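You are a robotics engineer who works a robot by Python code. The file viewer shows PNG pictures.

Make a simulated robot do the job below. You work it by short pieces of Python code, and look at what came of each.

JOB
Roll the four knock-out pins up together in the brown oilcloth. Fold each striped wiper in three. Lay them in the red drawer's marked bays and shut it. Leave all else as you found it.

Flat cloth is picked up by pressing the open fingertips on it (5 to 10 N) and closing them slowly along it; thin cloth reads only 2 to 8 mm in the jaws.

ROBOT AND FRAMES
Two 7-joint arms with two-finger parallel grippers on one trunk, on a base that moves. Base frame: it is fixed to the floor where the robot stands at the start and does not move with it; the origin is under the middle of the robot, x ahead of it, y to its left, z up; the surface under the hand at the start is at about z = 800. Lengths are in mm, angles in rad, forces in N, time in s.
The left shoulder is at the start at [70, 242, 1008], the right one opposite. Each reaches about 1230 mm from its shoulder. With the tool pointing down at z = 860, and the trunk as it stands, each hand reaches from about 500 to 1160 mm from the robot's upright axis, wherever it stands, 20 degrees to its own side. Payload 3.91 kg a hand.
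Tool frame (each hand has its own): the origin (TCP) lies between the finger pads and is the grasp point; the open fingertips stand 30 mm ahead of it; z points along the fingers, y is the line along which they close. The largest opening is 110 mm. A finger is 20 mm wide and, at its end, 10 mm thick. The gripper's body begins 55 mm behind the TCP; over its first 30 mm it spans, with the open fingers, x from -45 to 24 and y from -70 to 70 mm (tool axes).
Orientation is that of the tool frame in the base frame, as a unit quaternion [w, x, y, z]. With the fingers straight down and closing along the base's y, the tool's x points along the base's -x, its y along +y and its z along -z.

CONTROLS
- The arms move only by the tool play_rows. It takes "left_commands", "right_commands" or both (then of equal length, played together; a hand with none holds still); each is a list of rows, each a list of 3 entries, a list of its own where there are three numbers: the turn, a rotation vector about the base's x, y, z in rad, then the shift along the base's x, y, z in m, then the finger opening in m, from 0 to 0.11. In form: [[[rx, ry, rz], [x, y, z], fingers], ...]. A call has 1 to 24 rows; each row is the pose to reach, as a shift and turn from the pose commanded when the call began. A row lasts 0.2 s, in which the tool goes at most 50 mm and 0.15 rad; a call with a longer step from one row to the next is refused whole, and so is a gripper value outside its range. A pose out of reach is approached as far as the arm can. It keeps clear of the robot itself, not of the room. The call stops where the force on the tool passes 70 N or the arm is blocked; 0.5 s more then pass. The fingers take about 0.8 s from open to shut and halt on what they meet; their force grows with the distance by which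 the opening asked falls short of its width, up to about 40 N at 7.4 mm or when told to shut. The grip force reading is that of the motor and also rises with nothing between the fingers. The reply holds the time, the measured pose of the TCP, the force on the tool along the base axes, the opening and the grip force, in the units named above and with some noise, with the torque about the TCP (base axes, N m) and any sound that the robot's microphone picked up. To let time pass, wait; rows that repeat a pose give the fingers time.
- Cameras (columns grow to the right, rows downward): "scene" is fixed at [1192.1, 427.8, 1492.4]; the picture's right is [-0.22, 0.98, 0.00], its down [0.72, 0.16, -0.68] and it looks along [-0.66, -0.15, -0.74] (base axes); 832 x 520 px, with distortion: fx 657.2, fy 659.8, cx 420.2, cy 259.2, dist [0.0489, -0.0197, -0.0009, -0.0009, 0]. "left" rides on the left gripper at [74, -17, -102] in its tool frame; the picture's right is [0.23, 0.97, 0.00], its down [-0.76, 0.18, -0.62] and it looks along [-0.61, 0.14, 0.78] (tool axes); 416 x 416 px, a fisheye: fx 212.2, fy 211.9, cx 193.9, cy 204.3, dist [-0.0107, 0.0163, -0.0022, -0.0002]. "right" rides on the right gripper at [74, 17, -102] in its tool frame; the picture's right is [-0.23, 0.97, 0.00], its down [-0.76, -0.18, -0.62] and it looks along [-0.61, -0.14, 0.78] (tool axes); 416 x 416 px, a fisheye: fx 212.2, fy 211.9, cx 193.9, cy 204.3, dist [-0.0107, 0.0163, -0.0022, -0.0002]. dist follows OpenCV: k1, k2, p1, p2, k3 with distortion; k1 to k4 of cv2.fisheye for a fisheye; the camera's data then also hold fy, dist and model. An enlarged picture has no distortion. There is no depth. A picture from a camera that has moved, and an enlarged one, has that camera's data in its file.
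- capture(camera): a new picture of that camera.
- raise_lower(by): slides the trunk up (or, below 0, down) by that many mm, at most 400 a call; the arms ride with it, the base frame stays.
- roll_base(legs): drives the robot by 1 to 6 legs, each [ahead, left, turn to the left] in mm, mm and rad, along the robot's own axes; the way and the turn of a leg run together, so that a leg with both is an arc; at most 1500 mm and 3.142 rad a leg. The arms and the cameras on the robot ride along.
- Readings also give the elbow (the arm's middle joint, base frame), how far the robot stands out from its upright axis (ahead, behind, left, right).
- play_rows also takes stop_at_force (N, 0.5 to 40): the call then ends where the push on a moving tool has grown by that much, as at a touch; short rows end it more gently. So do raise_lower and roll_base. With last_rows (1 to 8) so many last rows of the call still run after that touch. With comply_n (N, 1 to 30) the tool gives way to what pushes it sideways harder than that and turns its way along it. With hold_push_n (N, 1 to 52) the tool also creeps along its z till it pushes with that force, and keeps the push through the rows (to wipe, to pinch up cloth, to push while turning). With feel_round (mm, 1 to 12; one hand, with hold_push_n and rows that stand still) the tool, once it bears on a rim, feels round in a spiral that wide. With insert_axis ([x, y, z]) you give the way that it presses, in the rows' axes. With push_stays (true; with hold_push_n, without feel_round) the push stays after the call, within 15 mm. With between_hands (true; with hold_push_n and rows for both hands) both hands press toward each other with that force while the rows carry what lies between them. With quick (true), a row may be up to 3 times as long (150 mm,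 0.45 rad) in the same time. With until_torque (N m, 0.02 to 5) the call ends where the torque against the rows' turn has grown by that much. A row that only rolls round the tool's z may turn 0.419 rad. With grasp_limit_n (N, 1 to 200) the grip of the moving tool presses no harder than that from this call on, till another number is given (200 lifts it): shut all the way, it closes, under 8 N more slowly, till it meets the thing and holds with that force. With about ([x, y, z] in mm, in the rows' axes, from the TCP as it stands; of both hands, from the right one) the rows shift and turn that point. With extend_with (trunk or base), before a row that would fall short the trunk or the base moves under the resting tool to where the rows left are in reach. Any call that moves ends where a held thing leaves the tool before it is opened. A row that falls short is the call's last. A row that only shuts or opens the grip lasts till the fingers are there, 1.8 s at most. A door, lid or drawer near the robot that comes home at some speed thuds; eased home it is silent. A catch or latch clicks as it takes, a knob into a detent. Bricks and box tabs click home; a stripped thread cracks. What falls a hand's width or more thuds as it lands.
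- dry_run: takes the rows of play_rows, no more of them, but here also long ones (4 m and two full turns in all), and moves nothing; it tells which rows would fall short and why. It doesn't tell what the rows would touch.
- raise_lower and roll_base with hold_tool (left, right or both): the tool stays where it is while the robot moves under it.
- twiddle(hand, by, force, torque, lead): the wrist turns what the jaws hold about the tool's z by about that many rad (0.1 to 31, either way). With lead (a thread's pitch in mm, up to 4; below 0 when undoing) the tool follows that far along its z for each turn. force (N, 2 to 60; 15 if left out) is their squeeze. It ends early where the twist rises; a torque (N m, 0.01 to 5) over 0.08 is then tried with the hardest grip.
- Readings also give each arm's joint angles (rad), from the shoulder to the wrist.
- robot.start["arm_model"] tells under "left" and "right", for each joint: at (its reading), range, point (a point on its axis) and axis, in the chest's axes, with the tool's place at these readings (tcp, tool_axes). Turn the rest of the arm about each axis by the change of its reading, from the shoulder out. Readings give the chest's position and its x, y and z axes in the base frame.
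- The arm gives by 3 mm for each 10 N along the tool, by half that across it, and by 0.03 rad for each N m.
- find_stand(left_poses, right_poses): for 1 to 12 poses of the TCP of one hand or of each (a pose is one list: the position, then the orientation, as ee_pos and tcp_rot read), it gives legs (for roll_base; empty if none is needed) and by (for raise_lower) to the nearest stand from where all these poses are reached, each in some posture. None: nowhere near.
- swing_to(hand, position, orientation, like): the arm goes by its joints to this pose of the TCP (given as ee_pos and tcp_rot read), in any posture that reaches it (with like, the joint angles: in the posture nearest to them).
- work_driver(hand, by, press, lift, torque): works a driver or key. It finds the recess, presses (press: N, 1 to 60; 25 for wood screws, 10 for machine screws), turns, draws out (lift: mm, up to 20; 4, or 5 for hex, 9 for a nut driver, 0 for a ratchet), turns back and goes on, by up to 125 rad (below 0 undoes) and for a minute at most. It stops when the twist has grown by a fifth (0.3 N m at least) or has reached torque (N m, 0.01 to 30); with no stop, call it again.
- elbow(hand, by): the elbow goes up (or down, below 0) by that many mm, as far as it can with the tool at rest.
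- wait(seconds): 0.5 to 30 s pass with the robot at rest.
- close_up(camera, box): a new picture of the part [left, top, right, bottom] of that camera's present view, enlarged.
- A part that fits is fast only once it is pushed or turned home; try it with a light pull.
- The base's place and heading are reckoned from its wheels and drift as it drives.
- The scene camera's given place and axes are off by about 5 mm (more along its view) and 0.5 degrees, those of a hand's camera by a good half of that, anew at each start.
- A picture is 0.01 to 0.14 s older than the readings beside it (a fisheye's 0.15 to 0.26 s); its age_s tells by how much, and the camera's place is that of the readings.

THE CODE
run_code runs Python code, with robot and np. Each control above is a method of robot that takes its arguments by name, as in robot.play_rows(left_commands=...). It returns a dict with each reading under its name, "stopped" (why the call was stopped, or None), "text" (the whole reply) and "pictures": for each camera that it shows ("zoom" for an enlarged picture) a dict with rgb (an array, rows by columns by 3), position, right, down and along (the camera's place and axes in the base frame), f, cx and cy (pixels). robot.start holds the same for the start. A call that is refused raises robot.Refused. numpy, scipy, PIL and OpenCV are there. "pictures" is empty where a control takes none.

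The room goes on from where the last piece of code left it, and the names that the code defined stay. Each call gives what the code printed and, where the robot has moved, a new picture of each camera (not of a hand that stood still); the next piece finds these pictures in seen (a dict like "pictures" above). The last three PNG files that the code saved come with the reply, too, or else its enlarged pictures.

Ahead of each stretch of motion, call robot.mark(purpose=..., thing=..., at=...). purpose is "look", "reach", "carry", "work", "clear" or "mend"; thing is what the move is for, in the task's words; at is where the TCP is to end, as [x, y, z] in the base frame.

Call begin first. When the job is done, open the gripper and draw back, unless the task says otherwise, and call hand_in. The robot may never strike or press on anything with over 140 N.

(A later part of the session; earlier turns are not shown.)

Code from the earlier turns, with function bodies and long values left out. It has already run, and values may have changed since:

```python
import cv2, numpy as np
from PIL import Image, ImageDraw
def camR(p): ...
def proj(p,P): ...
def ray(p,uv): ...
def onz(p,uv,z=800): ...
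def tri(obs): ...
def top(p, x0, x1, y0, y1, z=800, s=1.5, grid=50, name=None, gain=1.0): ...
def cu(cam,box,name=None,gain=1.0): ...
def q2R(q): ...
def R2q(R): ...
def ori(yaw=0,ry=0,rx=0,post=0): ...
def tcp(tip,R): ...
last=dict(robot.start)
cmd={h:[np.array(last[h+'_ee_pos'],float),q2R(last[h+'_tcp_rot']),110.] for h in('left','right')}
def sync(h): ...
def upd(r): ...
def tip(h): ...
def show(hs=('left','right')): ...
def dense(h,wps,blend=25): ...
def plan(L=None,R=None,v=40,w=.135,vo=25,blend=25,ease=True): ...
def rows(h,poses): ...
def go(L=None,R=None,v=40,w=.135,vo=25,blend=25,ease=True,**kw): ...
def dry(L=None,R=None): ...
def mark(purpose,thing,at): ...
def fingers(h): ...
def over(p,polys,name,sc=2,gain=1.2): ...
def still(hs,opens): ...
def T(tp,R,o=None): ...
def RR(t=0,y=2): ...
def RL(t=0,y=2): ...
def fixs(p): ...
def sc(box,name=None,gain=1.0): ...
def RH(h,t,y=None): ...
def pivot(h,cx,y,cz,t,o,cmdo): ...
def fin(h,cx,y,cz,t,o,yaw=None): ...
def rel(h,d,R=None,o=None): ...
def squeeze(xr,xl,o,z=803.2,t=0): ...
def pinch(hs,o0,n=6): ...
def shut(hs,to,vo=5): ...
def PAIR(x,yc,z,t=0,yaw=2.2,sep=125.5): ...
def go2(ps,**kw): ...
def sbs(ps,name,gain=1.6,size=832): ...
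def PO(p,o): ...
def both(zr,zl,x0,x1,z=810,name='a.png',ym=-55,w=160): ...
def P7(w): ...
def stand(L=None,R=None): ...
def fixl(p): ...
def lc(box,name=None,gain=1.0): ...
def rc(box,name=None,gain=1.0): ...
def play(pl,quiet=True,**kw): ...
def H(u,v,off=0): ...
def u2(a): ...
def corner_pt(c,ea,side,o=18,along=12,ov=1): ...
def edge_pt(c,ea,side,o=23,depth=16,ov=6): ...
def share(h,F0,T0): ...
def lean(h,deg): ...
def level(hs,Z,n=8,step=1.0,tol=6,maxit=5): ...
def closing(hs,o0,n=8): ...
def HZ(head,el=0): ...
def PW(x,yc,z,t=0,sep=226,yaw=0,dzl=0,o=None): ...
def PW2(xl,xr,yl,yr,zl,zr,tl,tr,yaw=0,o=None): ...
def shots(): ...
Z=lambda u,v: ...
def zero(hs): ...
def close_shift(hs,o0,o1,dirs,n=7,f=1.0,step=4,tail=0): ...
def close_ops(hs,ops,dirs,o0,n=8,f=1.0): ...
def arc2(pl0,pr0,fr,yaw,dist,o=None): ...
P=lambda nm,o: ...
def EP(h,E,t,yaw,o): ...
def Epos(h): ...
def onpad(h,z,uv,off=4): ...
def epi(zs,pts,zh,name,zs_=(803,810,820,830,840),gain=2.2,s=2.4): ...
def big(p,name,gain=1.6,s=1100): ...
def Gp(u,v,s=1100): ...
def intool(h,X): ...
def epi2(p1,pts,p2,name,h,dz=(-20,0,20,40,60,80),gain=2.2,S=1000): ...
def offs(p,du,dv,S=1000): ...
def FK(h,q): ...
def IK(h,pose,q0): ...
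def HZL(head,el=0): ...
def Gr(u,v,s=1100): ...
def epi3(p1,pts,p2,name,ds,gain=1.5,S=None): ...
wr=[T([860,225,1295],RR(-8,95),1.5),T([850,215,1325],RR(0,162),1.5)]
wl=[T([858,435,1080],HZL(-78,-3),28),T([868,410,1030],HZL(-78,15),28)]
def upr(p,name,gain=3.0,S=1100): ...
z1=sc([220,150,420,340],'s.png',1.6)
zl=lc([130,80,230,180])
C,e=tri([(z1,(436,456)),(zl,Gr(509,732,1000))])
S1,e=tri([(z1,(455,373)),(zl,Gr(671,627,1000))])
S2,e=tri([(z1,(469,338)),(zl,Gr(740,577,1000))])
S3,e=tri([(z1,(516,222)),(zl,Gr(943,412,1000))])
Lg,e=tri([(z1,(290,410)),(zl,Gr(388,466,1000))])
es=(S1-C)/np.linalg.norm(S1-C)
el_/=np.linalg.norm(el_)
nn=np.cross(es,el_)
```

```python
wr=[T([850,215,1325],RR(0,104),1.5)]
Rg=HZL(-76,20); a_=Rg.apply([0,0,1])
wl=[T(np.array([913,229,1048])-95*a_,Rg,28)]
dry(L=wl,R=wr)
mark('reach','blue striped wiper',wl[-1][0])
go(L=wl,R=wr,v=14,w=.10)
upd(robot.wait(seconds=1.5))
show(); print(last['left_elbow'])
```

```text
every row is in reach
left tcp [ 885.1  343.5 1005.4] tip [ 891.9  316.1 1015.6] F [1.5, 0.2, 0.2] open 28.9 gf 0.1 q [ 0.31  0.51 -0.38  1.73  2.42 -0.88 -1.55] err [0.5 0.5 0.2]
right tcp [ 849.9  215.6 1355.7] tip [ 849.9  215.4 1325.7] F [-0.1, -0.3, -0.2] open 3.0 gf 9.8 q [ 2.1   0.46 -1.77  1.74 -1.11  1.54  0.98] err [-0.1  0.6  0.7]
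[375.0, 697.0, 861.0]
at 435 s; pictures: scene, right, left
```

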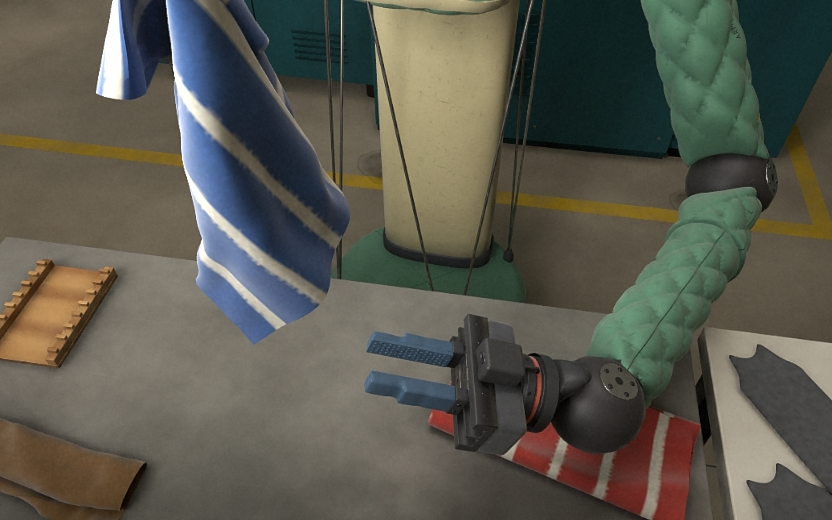

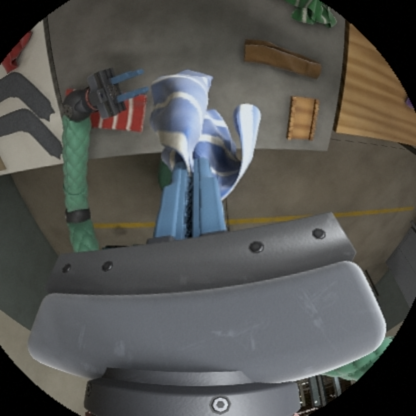

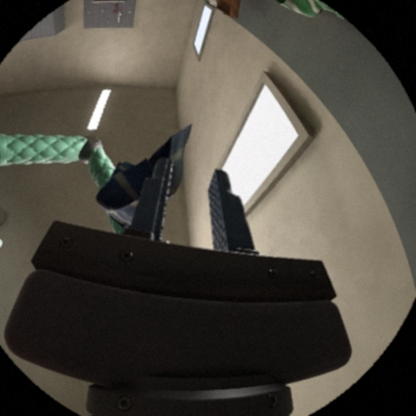

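```python
z1=sc([150,220,370,430],'s.png',1.6)
zl=lc([140,80,260,200]); upr(zl,'a.png',2.2,1000)
```

```text
at 435 s; pictures: s.png, a.png
```

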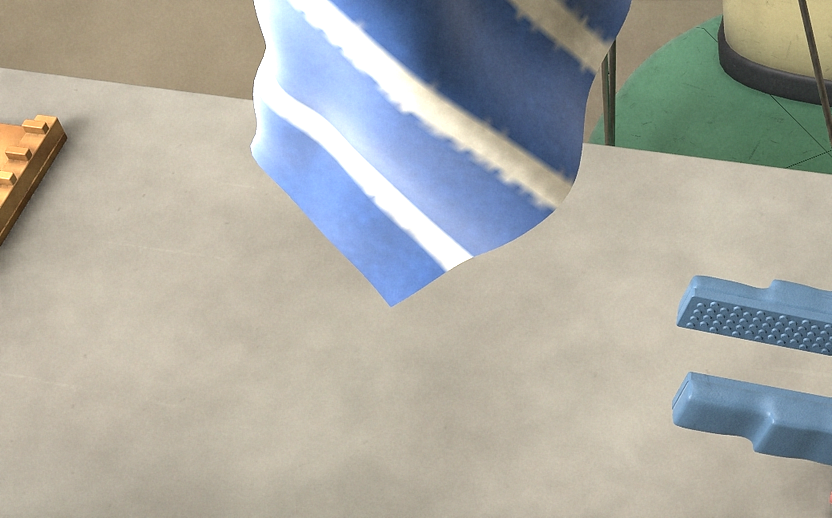

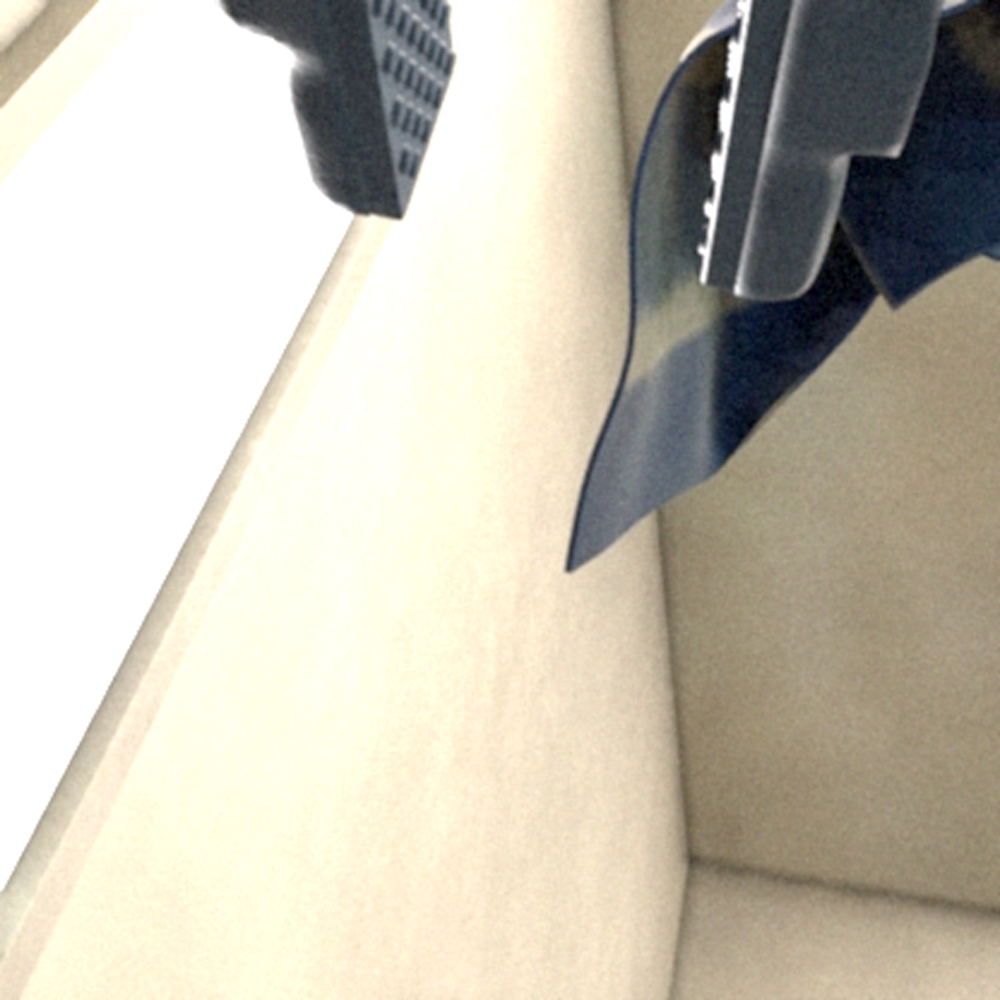

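```python
C,e=tri([(z1,(391,306)),(zl,Gr(569,572,1000))]); print('C',C.round(1),e,intool('left',C))
S1,e=tri([(z1,(445,271)),(zl,Gr(620,392,1000))]); print('S1',S1.round(1),e,np.linalg.norm(S1-C),intool('left',S1))
S2,e=tri([(z1,(473,256)),(zl,Gr(633,320,1000))]); print('S2',S2.round(1),e,intool('left',S2))
S3,e=tri([(z1,(555,210)),(zl,Gr(683,60,1000))]); print('S3',S3.round(1),e,intool('left',S3))
Lg,e=tri([(z1,(252,152)),(zl,Gr(717,472,1000))]); print('L',Lg.round(1),e,np.linalg.norm(Lg-C),intool('left',Lg))
es=(S1-C)/np.linalg.norm(S1-C); el_=(Lg-C); el_-=es*(el_@es); el_/=np.linalg.norm(el_); nn=np.cross(es,el_)
print(es.round(2),el_.round(2),nn.round(2),np.degrees(np.arctan2(el_[1],el_[0])),np.degrees(np.arcsin(el_[2])))
```

```text
C [ 913.1  223.1 1039.7] [1.6, 1.6] [ 9.6 -1.8 97.9]
S1 [ 906.1  242.9 1056.6] [2.0, 2.0] 26.95992776152851 [-13.4  -4.   84. ]
S2 [ 903.2  252.2 1062.7] [1.3, 1.3] [-22.4  -4.6  76.9]
S3 [ 896.4  281.7 1087.8] [2.1, 2.1] [-56.3  -4.2  56.9]
L [ 901.9  182.5 1095.6] [1.3, 1.3] 70.03318438469122 [-30.5 -22.6 151.4]
[-0.26  0.73  0.63] [-0.13 -0.67  0.73] [0.96 0.11 0.27] -100.91370148491343 46.77725751709377
at 435 s; pictures: none, as the robot has not moved
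```

```python
Rg=cmd['left'][1]; t0=tip('left')
G=t0+Rg.apply([-0.5,-4.5,108])
mark('reach','blue striped wiper',tcp(G,Rg))
go(L=[T(t0+Rg.apply([0,-4,70]),Rg,29),T(G,Rg,29)],v=[22,12],blend=8)
z1=sc([150,220,370,430],'s.png',1.6)
play(still(['left'],[18,9,0,0]))
show(); print(last['left_elbow'])
z2=sc([150,220,370,430],'a.png',1.6)
```

```text
left tcp [ 904.7  244.6 1042.5] tip [ 911.4  217.2 1052.7] F [1.1, -0.1, 0.3] open 1.9 gf 39.8 q [ 0.42  0.43 -0.5   1.74  2.34 -0.74 -1.49] err [-0.5  0.5 -0.2]
right tcp [ 849.8  214.7 1355.1] tip [ 849.8  214.5 1325.1] F [-0.2, 0.0, -0.2] open 3.0 gf 8.7 q [ 2.1   0.46 -1.77  1.74 -1.11  1.54  0.99] err [-0.2 -0.3  0.1]
[428.0, 652.0, 862.0]
at 439 s; pictures: scene, left, s.png, a.png
```

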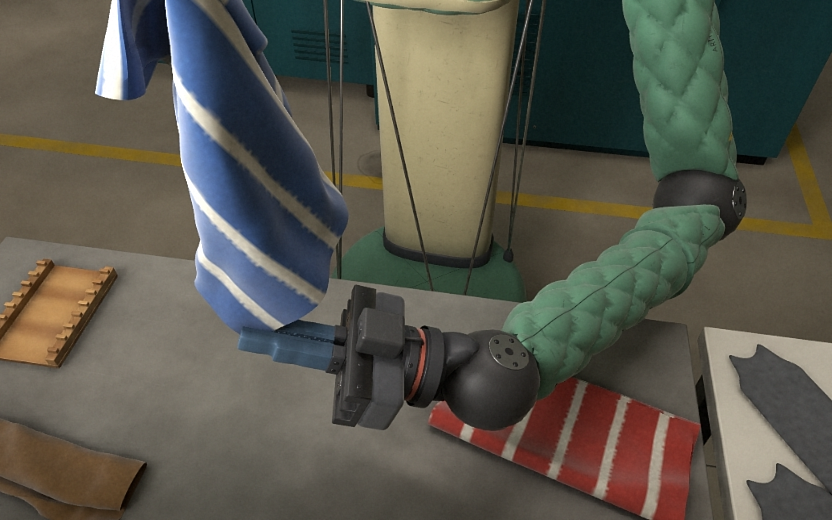

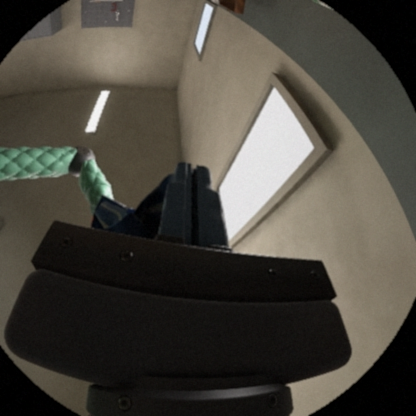

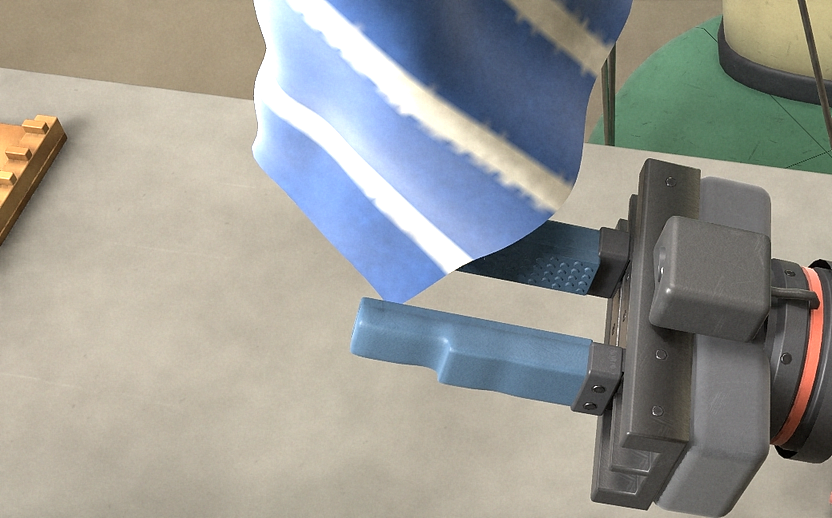

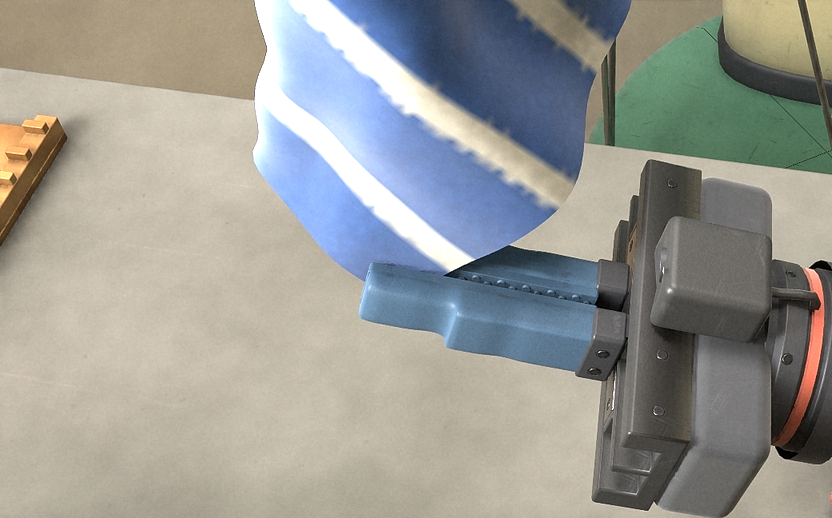

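```python
wl=[T([900,290,1130],HZL(-80,-12),0),T([870,368,1240],HZL(-86,-55),0),T([850,400,1300],RL(0,0),0)]
wr=[T([842,165,1290],RR(0,95),1.5),T([836,155,1205],RR(0,80),1.5),T([836,190,1135],RR(0,70),1.5)]
dry(L=wl,R=wr)
mark('work','blue striped wiper',wl[-1][0])
r=go(L=wl,R=wr,v=34,blend=30)
show(); print(last['left_elbow'],last['right_elbow'])
```

```text
every row is in reach
left tcp [ 849.9  401.2 1329.6] tip [ 849.8  401.3 1299.6] F [0.8, 0.0, -1.6] open 1.9 gf 40.3 q [ 1.7   0.8  -1.3   1.87  1.76 -1.88 -0.46] err [-0.1  1.2 -0.4]
right tcp [ 836.3  190.3 1166.1] tip [ 836.2  190.3 1136.1] F [-0.1, 0.7, 1.0] open 3.3 gf 10.4 q [ 1.99  0.49 -1.96  1.9  -1.28  1.28  1.64] err [0.3 0.3 1.1]
[595.0, 808.0, 1367.0] [656.0, -265.0, 1493.0]
at 443 s; pictures: scene, right, left
```

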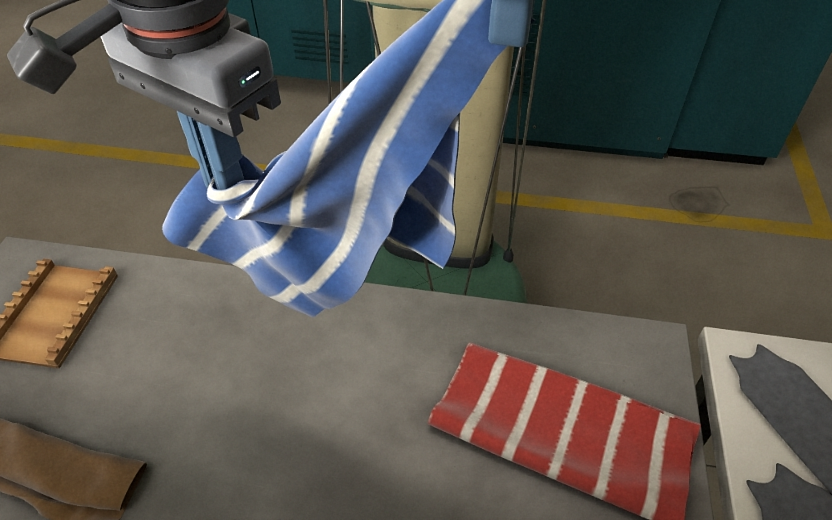

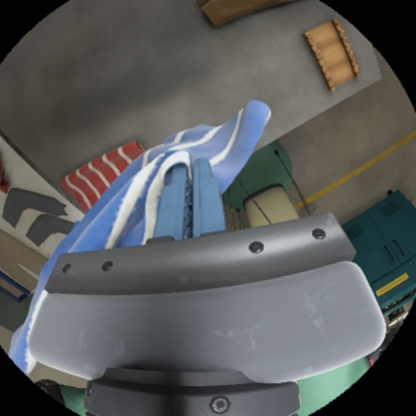

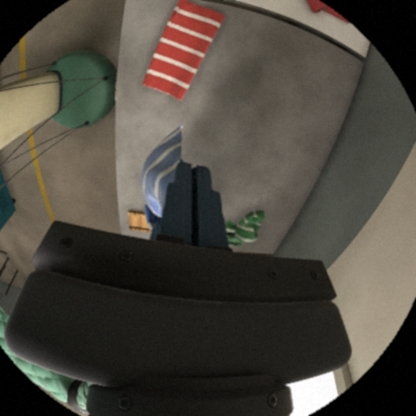

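```python
mark('clear','blue striped wiper',[825,130,1160])
go(R=[T([838,285,1085],RR(0,70),1.5)],v=22)
go(R=[T([838,285,1088],RR(0,70),24),T([836,262,1125],RR(0,70),29),T([825,140,1130],RR(0,66),29)],v=[20,22,34],vo=12,blend=12,ease=False)
upd(robot.wait(seconds=1.5))
show()
```

```text
left tcp [ 850.   401.3 1330. ] tip [ 849.9  401.3 1300. ] F [0.7, 0.8, -0.2] open 1.9 gf 40.5 q [ 1.7   0.8  -1.3   1.87  1.76 -1.88 -0.46] err [0.  1.3 0. ]
right tcp [ 824.9  139.9 1160.6] tip [ 824.9  139.8 1130.6] F [0.0, -0.3, -0.2] open 30.0 gf 0.0 q [ 2.    0.58 -1.99  1.96 -1.31  1.28  1.69] err [-0.1 -0.1  0.6]
at 448 s; pictures: scene, right
```

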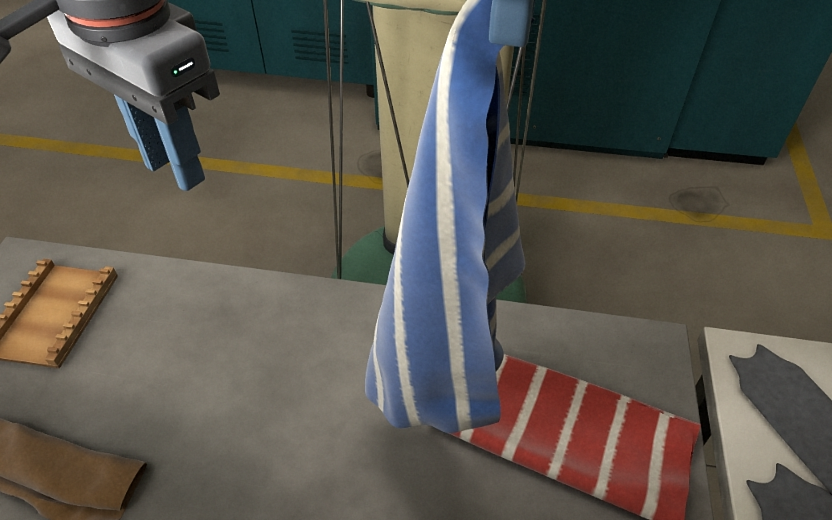

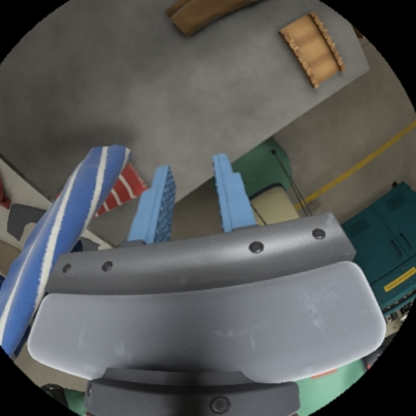

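```python
z1=sc([260,0,700,520],'s.png',1.5)
pr_=robot.capture(camera='right')['pictures']['right']; print(proj(pr_,[[850,400,1300],[850,400,1050],[850,400,850]]))
zl=lc([120,70,280,230]); big(zl,'a.png',1.6,900)
```

```text
[[ -7.35  374.965]
 [ 58.956 224.376]
 [ 98.67  165.432]]
at 452 s; pictures: s.png, a.png
```

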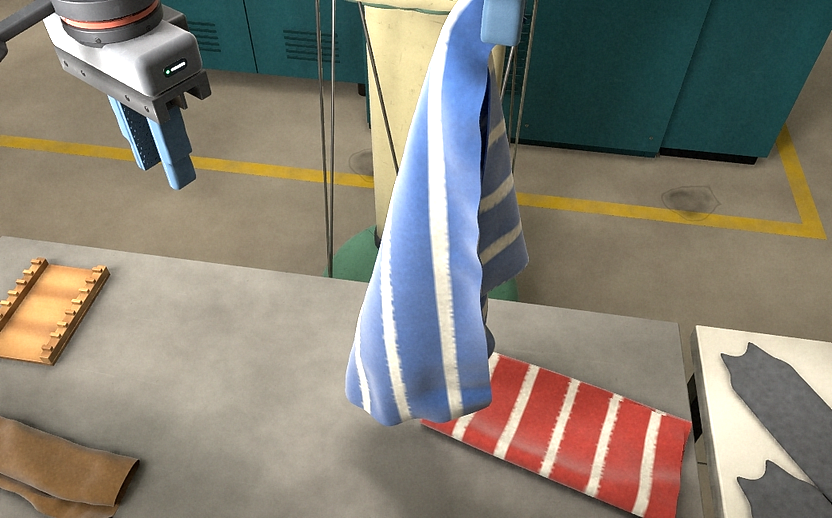

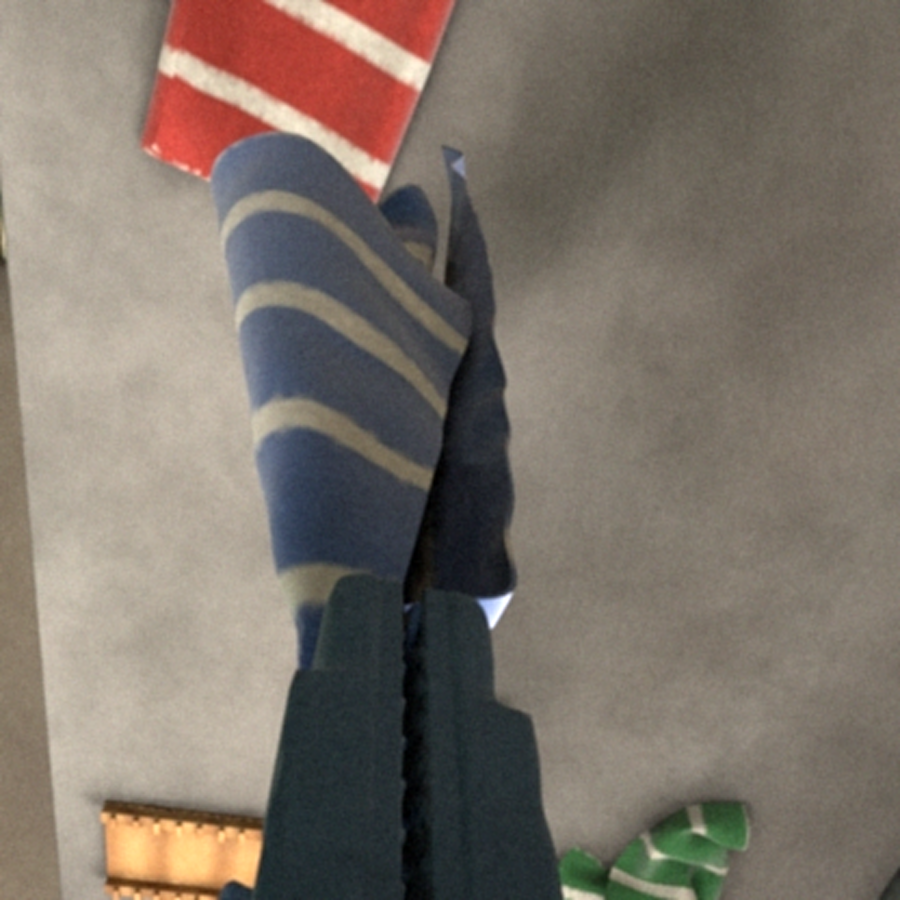

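```python
z1=sc([420,170,580,340],'s.png',2.2)
zl=lc([150,85,230,165]); big(zl,'a.png',2.0,1000)
```

```text
at 454 s; pictures: s.png, a.png
```

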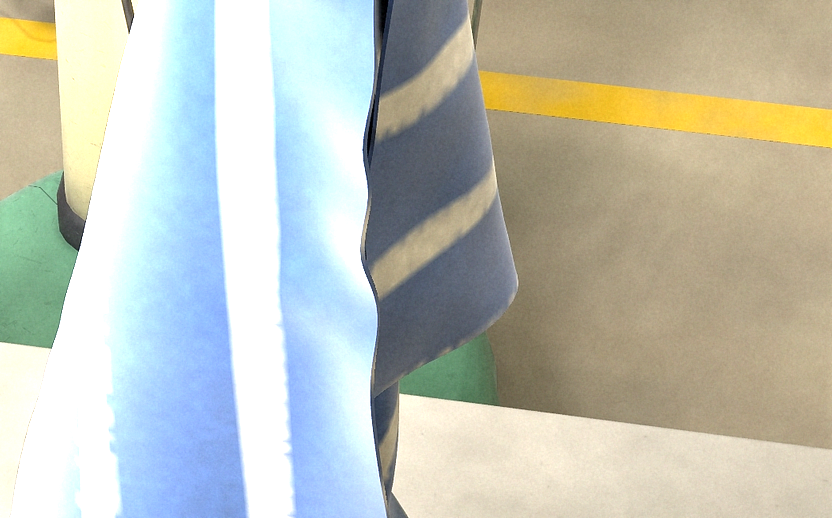

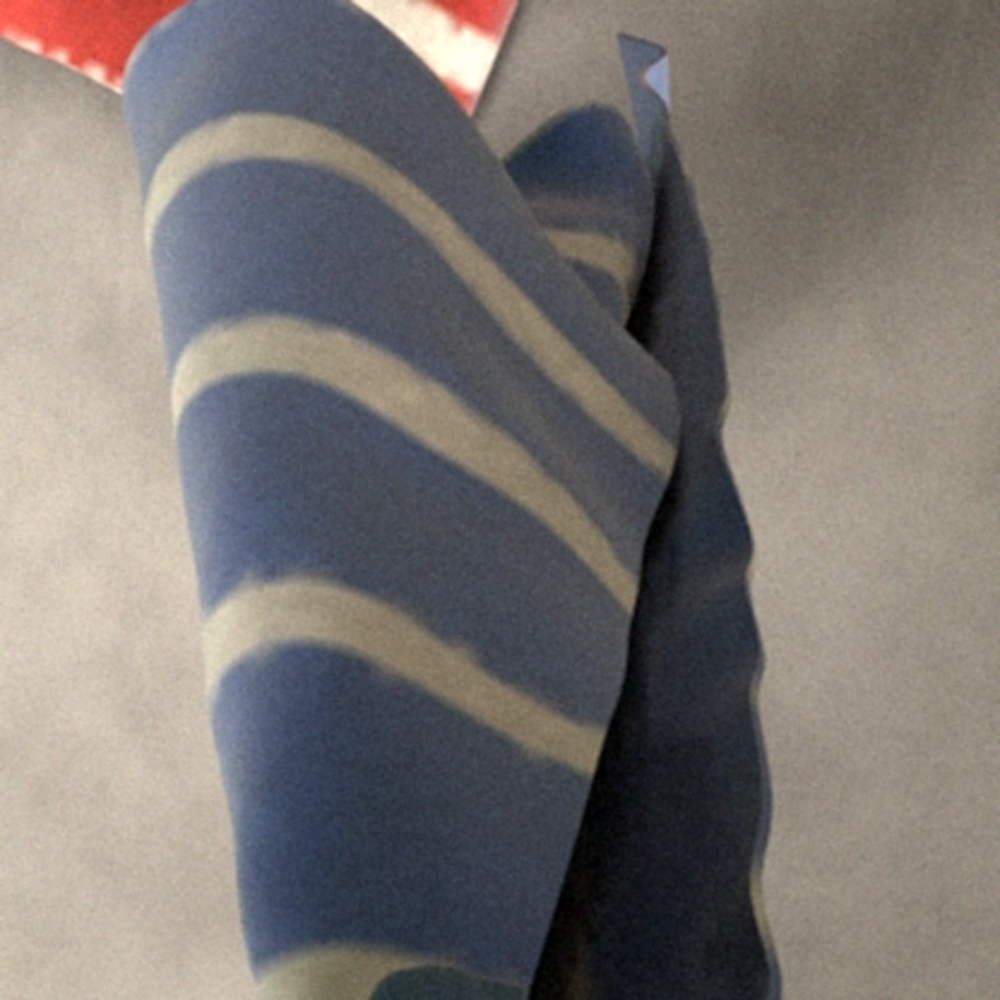

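```python
wl=[T([850,385,1310],RL(0,-90),0)]
dry(L=wl)
mark('work','blue striped wiper',wl[-1][0])
go(L=wl,v=14,w=.14)
upd(robot.wait(seconds=1.5))
show()
q0=np.array(last['right_joint angles']); W=T([880,215,1035],HZ(80,-8))
for g in ([1.0,0.3,-1.0,1.7,1.6,-0.4,0.],[0.6,0.4,-0.6,1.7,2.0,-0.6,0.],[1.5,0.4,-1.5,1.7,1.2,-0.2,0.]):
    qg=IK('right',W,np.array(g)); print(qg.round(2),FK('right',qg)[2][3].round())
```

```text
every row is in reach
left tcp [ 849.6  385.4 1340.4] tip [ 849.5  385.3 1310.4] F [0.6, 0.8, -0.4] open 1.9 gf 40.3 q [ 1.78  0.78 -1.4   1.86  1.81 -1.83 -2.02] err [-0.4  0.4  0.4]
right tcp [ 824.9  139.8 1160.6] tip [ 824.9  139.7 1130.6] F [-0.2, -0.3, 0.0] open 30.0 gf 0.0 q [ 2.01  0.58 -2.    1.96 -1.3   1.28  1.68] err [-0.1 -0.2  0.6]
[ 0.62  0.62 -0.76  1.86  1.86 -0.71 -0.93] [ 490. -336.  950.]
[ 0.55  0.56 -0.65  1.86  1.77 -0.8  -0.9 ] [ 476. -308.  919.]
[ 0.72  0.7  -0.92  1.86  1.99 -0.6  -1.  ] [ 509. -366.  994.]
at 459 s; pictures: scene, left
```

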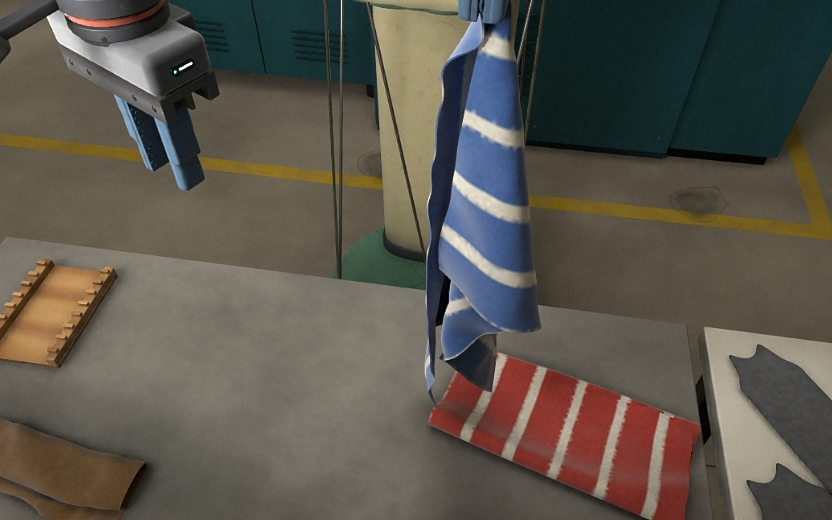

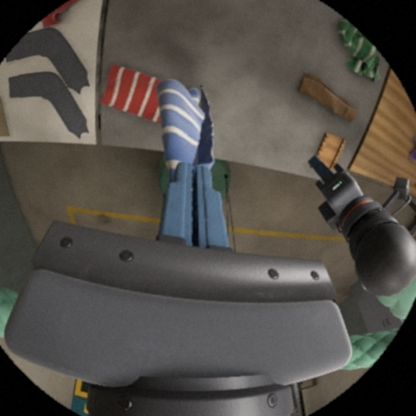

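```python
z1=sc([340,130,600,420],'s.png',1.7)
zl=lc([120,70,280,230]); big(zl,'a.png',1.6,900)
```

```text
at 460 s; pictures: s.png, a.png
```

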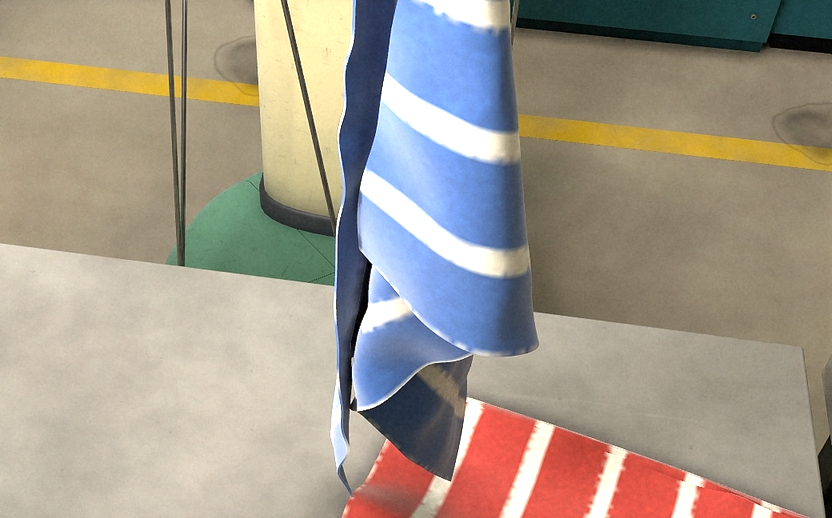

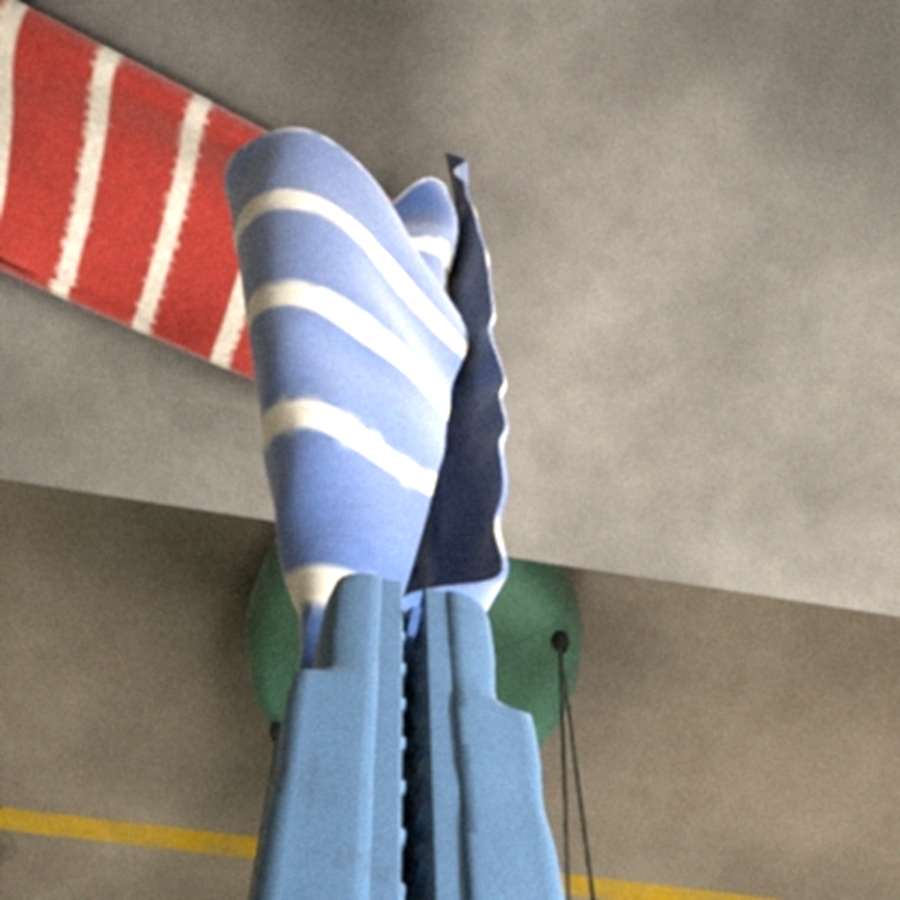

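```python
import inspect
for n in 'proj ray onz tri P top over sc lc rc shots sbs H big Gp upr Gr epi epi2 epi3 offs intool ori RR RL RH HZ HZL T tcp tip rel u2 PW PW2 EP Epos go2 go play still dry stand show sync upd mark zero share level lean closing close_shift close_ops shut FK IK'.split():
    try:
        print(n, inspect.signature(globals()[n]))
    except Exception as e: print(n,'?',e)
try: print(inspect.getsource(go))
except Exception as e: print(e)
show()
r=shots()
print(type(r), r.keys() if hasattr(r,'keys') else None)
```

```text
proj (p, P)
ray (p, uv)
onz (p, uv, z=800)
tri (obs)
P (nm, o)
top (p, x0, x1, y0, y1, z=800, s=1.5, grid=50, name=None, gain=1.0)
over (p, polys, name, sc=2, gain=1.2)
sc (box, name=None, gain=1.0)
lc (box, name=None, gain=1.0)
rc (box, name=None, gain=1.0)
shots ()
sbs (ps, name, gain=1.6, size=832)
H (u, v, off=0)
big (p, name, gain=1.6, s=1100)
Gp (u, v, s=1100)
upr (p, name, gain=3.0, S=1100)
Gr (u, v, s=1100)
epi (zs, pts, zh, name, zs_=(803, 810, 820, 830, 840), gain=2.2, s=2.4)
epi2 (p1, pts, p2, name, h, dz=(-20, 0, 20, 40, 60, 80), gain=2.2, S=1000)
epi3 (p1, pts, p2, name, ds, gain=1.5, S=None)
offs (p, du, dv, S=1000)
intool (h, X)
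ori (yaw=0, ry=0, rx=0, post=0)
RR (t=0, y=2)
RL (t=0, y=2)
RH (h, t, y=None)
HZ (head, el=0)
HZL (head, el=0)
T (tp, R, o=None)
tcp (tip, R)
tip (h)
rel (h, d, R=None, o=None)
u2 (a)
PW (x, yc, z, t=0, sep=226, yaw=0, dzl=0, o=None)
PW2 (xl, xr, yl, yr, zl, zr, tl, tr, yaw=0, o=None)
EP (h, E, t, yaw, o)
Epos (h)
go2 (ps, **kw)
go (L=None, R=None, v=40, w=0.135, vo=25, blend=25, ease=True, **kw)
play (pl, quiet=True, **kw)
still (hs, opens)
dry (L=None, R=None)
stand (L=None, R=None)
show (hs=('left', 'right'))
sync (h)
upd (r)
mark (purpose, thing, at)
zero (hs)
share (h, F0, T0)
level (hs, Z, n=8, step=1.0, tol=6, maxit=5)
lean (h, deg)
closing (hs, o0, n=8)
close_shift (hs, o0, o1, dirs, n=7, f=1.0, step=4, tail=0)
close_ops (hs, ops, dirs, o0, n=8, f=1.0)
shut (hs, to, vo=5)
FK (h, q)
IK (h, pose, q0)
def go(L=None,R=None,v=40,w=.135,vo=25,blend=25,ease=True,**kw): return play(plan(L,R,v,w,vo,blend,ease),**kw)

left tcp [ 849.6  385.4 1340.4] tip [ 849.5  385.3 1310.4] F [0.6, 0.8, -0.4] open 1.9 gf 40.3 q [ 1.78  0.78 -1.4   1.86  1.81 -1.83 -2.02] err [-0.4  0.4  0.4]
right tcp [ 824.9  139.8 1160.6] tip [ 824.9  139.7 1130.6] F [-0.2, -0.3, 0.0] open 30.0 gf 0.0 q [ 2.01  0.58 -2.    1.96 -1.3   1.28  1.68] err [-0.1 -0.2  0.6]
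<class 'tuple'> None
at 460 s; pictures: none, as the robot has not moved
```

```python
s,l,r=shots()
Image.fromarray(cv2.resize(s['rgb'],None,fx=1.8,fy=1.8,interpolation=cv2.INTER_CUBIC)).save('a.png')
sbs([l,r],'b.png')
z=sc([340,60,560,340],'c.png',1.3)
```

```text
at 460 s; pictures: a.png, b.png, c.png
```

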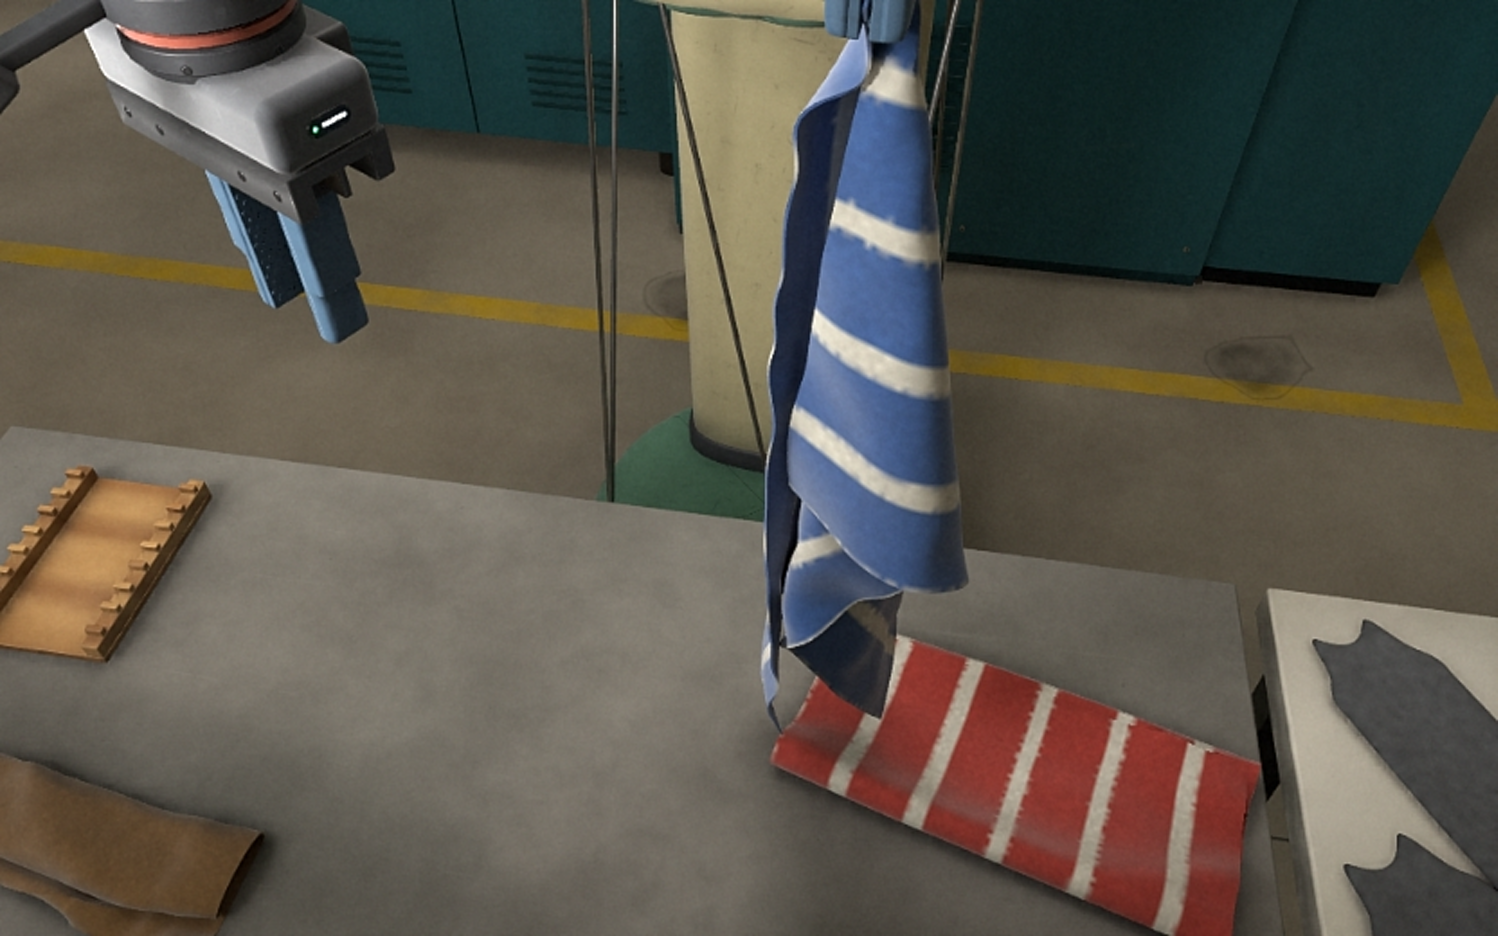

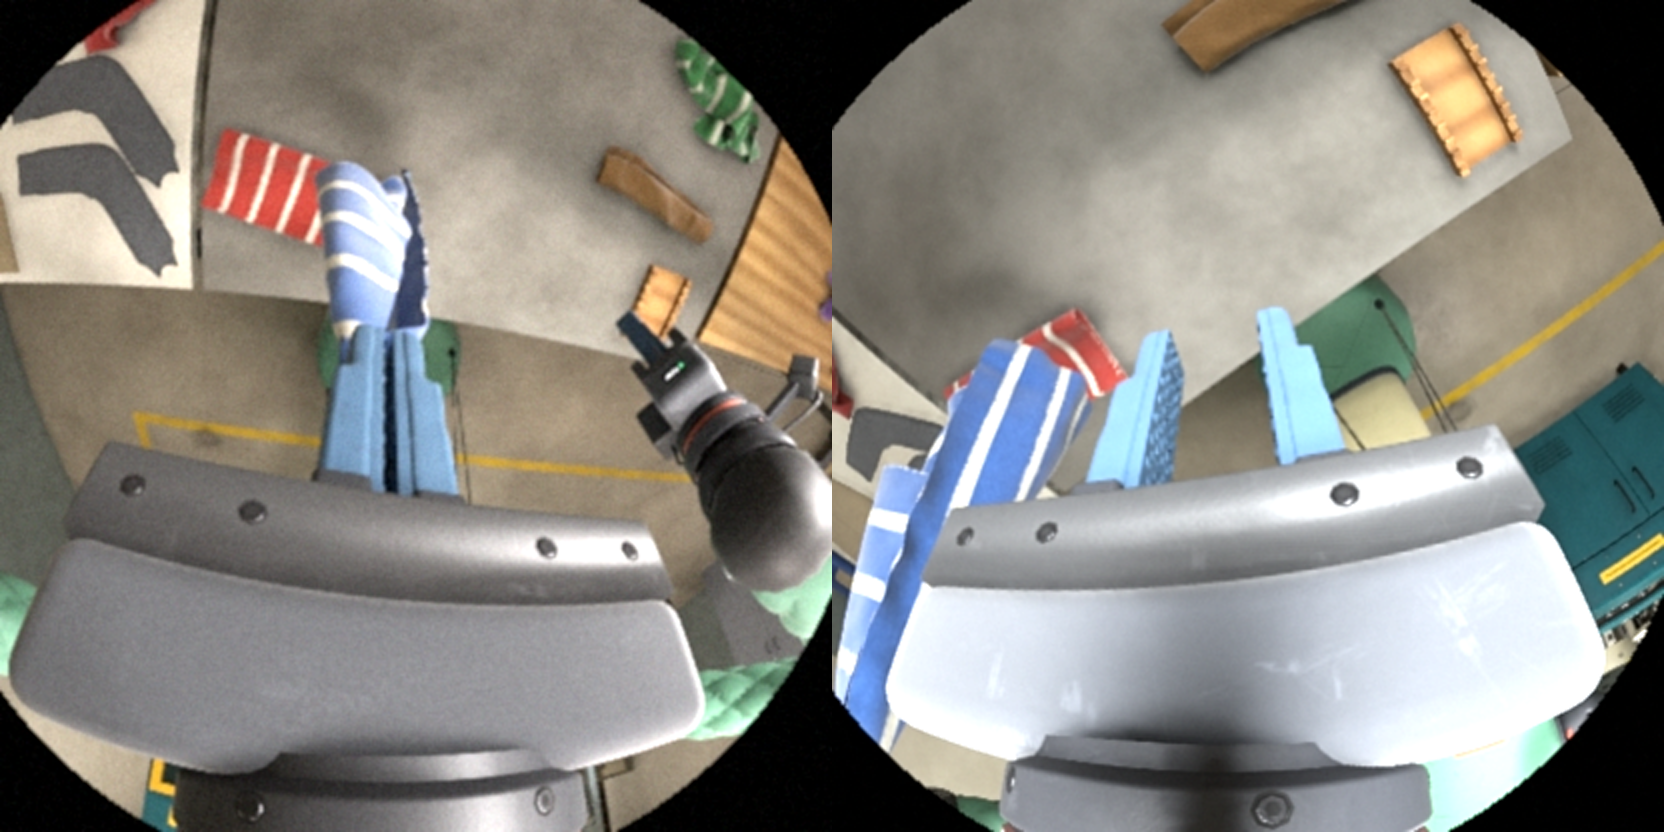

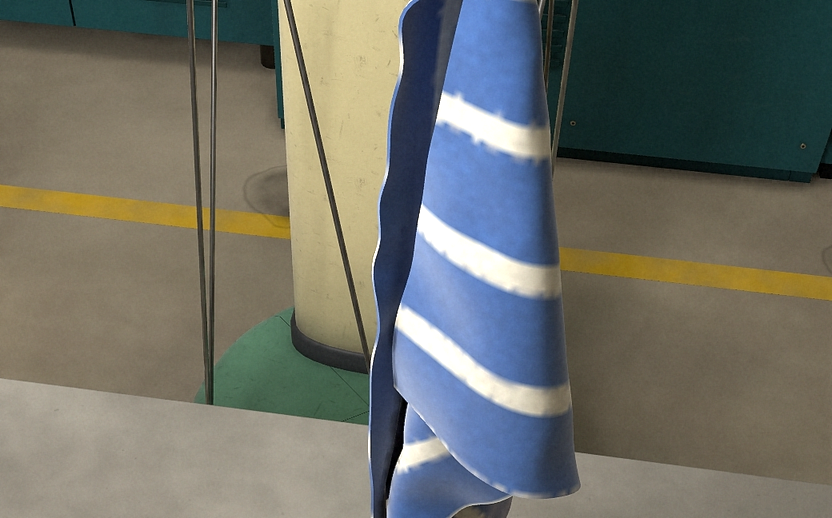

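```python
zs=sc([380,120,580,420],'a.png',1.4)
zl=lc([150,70,240,180],'b.png',1.3)
zr=rc([0,150,150,380],'c.png',1.3)
print(zs['rgb'].shape,zl['rgb'].shape,zr['rgb'].shape, np.round(zl['position']),np.round(zr['position']))
```

```text
(518, 832, 3) (416, 416, 3) (416, 416, 3) [ 924.  400. 1442.] [ 885.   95. 1265.]
at 460 s; pictures: a.png, b.png, c.png
```

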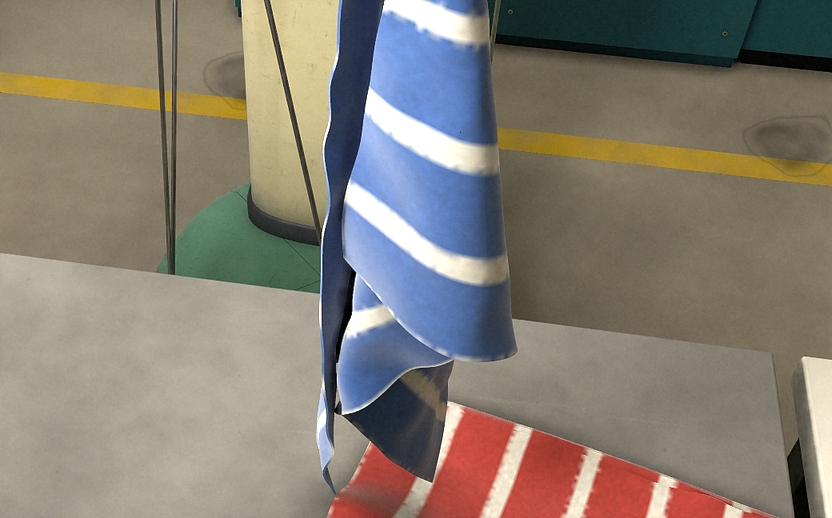

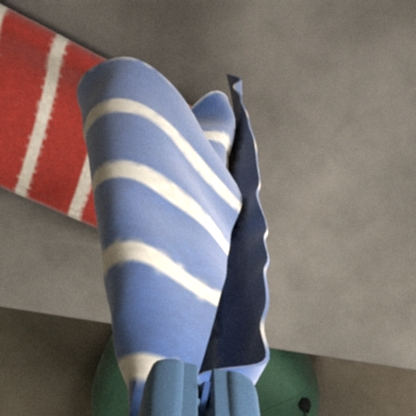

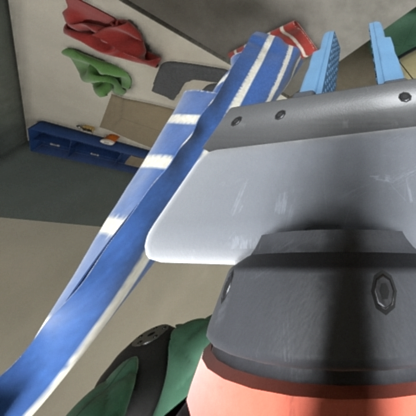

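```python
P('K',tri([(zs,(345,258)),(zl,(241,200))]))
P('s1',tri([(zs,(347,193)),(zl,(240,209))]))
P('s2',tri([(zs,(368,105)),(zl,(228,250))]))
P('s3',tri([(zs,(385,5)),(zl,(220,300))]))
P('bot',tri([(zs,(335,491)),(zl,(228,76)),(zr,(254,33))]))
P('bot',tri([(zs,(335,491)),(zl,(228,76))]))
P('white edge mid',tri([(zs,(470,360)),(zl,(130,58))]))
epi3(zs,[(321,300),(325,130),(322,420),(345,258),(433,481)],zr,'a.png',np.arange(450,900,25),gain=1.3)
epi3(zs,[(321,300),(325,130),(322,420),(345,258),(433,481)],zl,'b.png',np.arange(450,900,25),gain=1.3)
```

```text
K [ 836.2  362.9 1081.6] [2.9, 2.9]
s1 [ 845.6  366.4 1135.4] [0.9, 0.9]
s2 [ 842.5  372.9 1184.9] [1.2, 1.2]
s3 [ 841.9  377.1 1234.6] [1.4, 1.4]
bot [876.7 373.1 940.5] [3.3, 3.3, 1.7]
bot [872.3 371.5 926.8] [0.4, 0.4]
white edge mid [ 884.   428.9 1082.4] [2.8, 2.8]
0 [ 914.  370. 1144.] [651. 316. 814.]
1 [ 866.  361. 1189.] [558. 298. 903.]
2 [ 950.  379. 1116.] [722. 333. 761.]
3 [ 899.  377. 1154.] [623. 329. 835.]
4 [ 961.  425. 1106.] [744. 422. 741.]
0 [ 914.  370. 1144.] [651. 316. 814.]
1 [ 866.  361. 1189.] [558. 298. 903.]
2 [ 950.  379. 1116.] [722. 333. 761.]
3 [ 899.  377. 1154.] [623. 329. 835.]
4 [ 961.  425. 1106.] [744. 422. 741.]
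at 460 s; pictures: a.png, b.png
```

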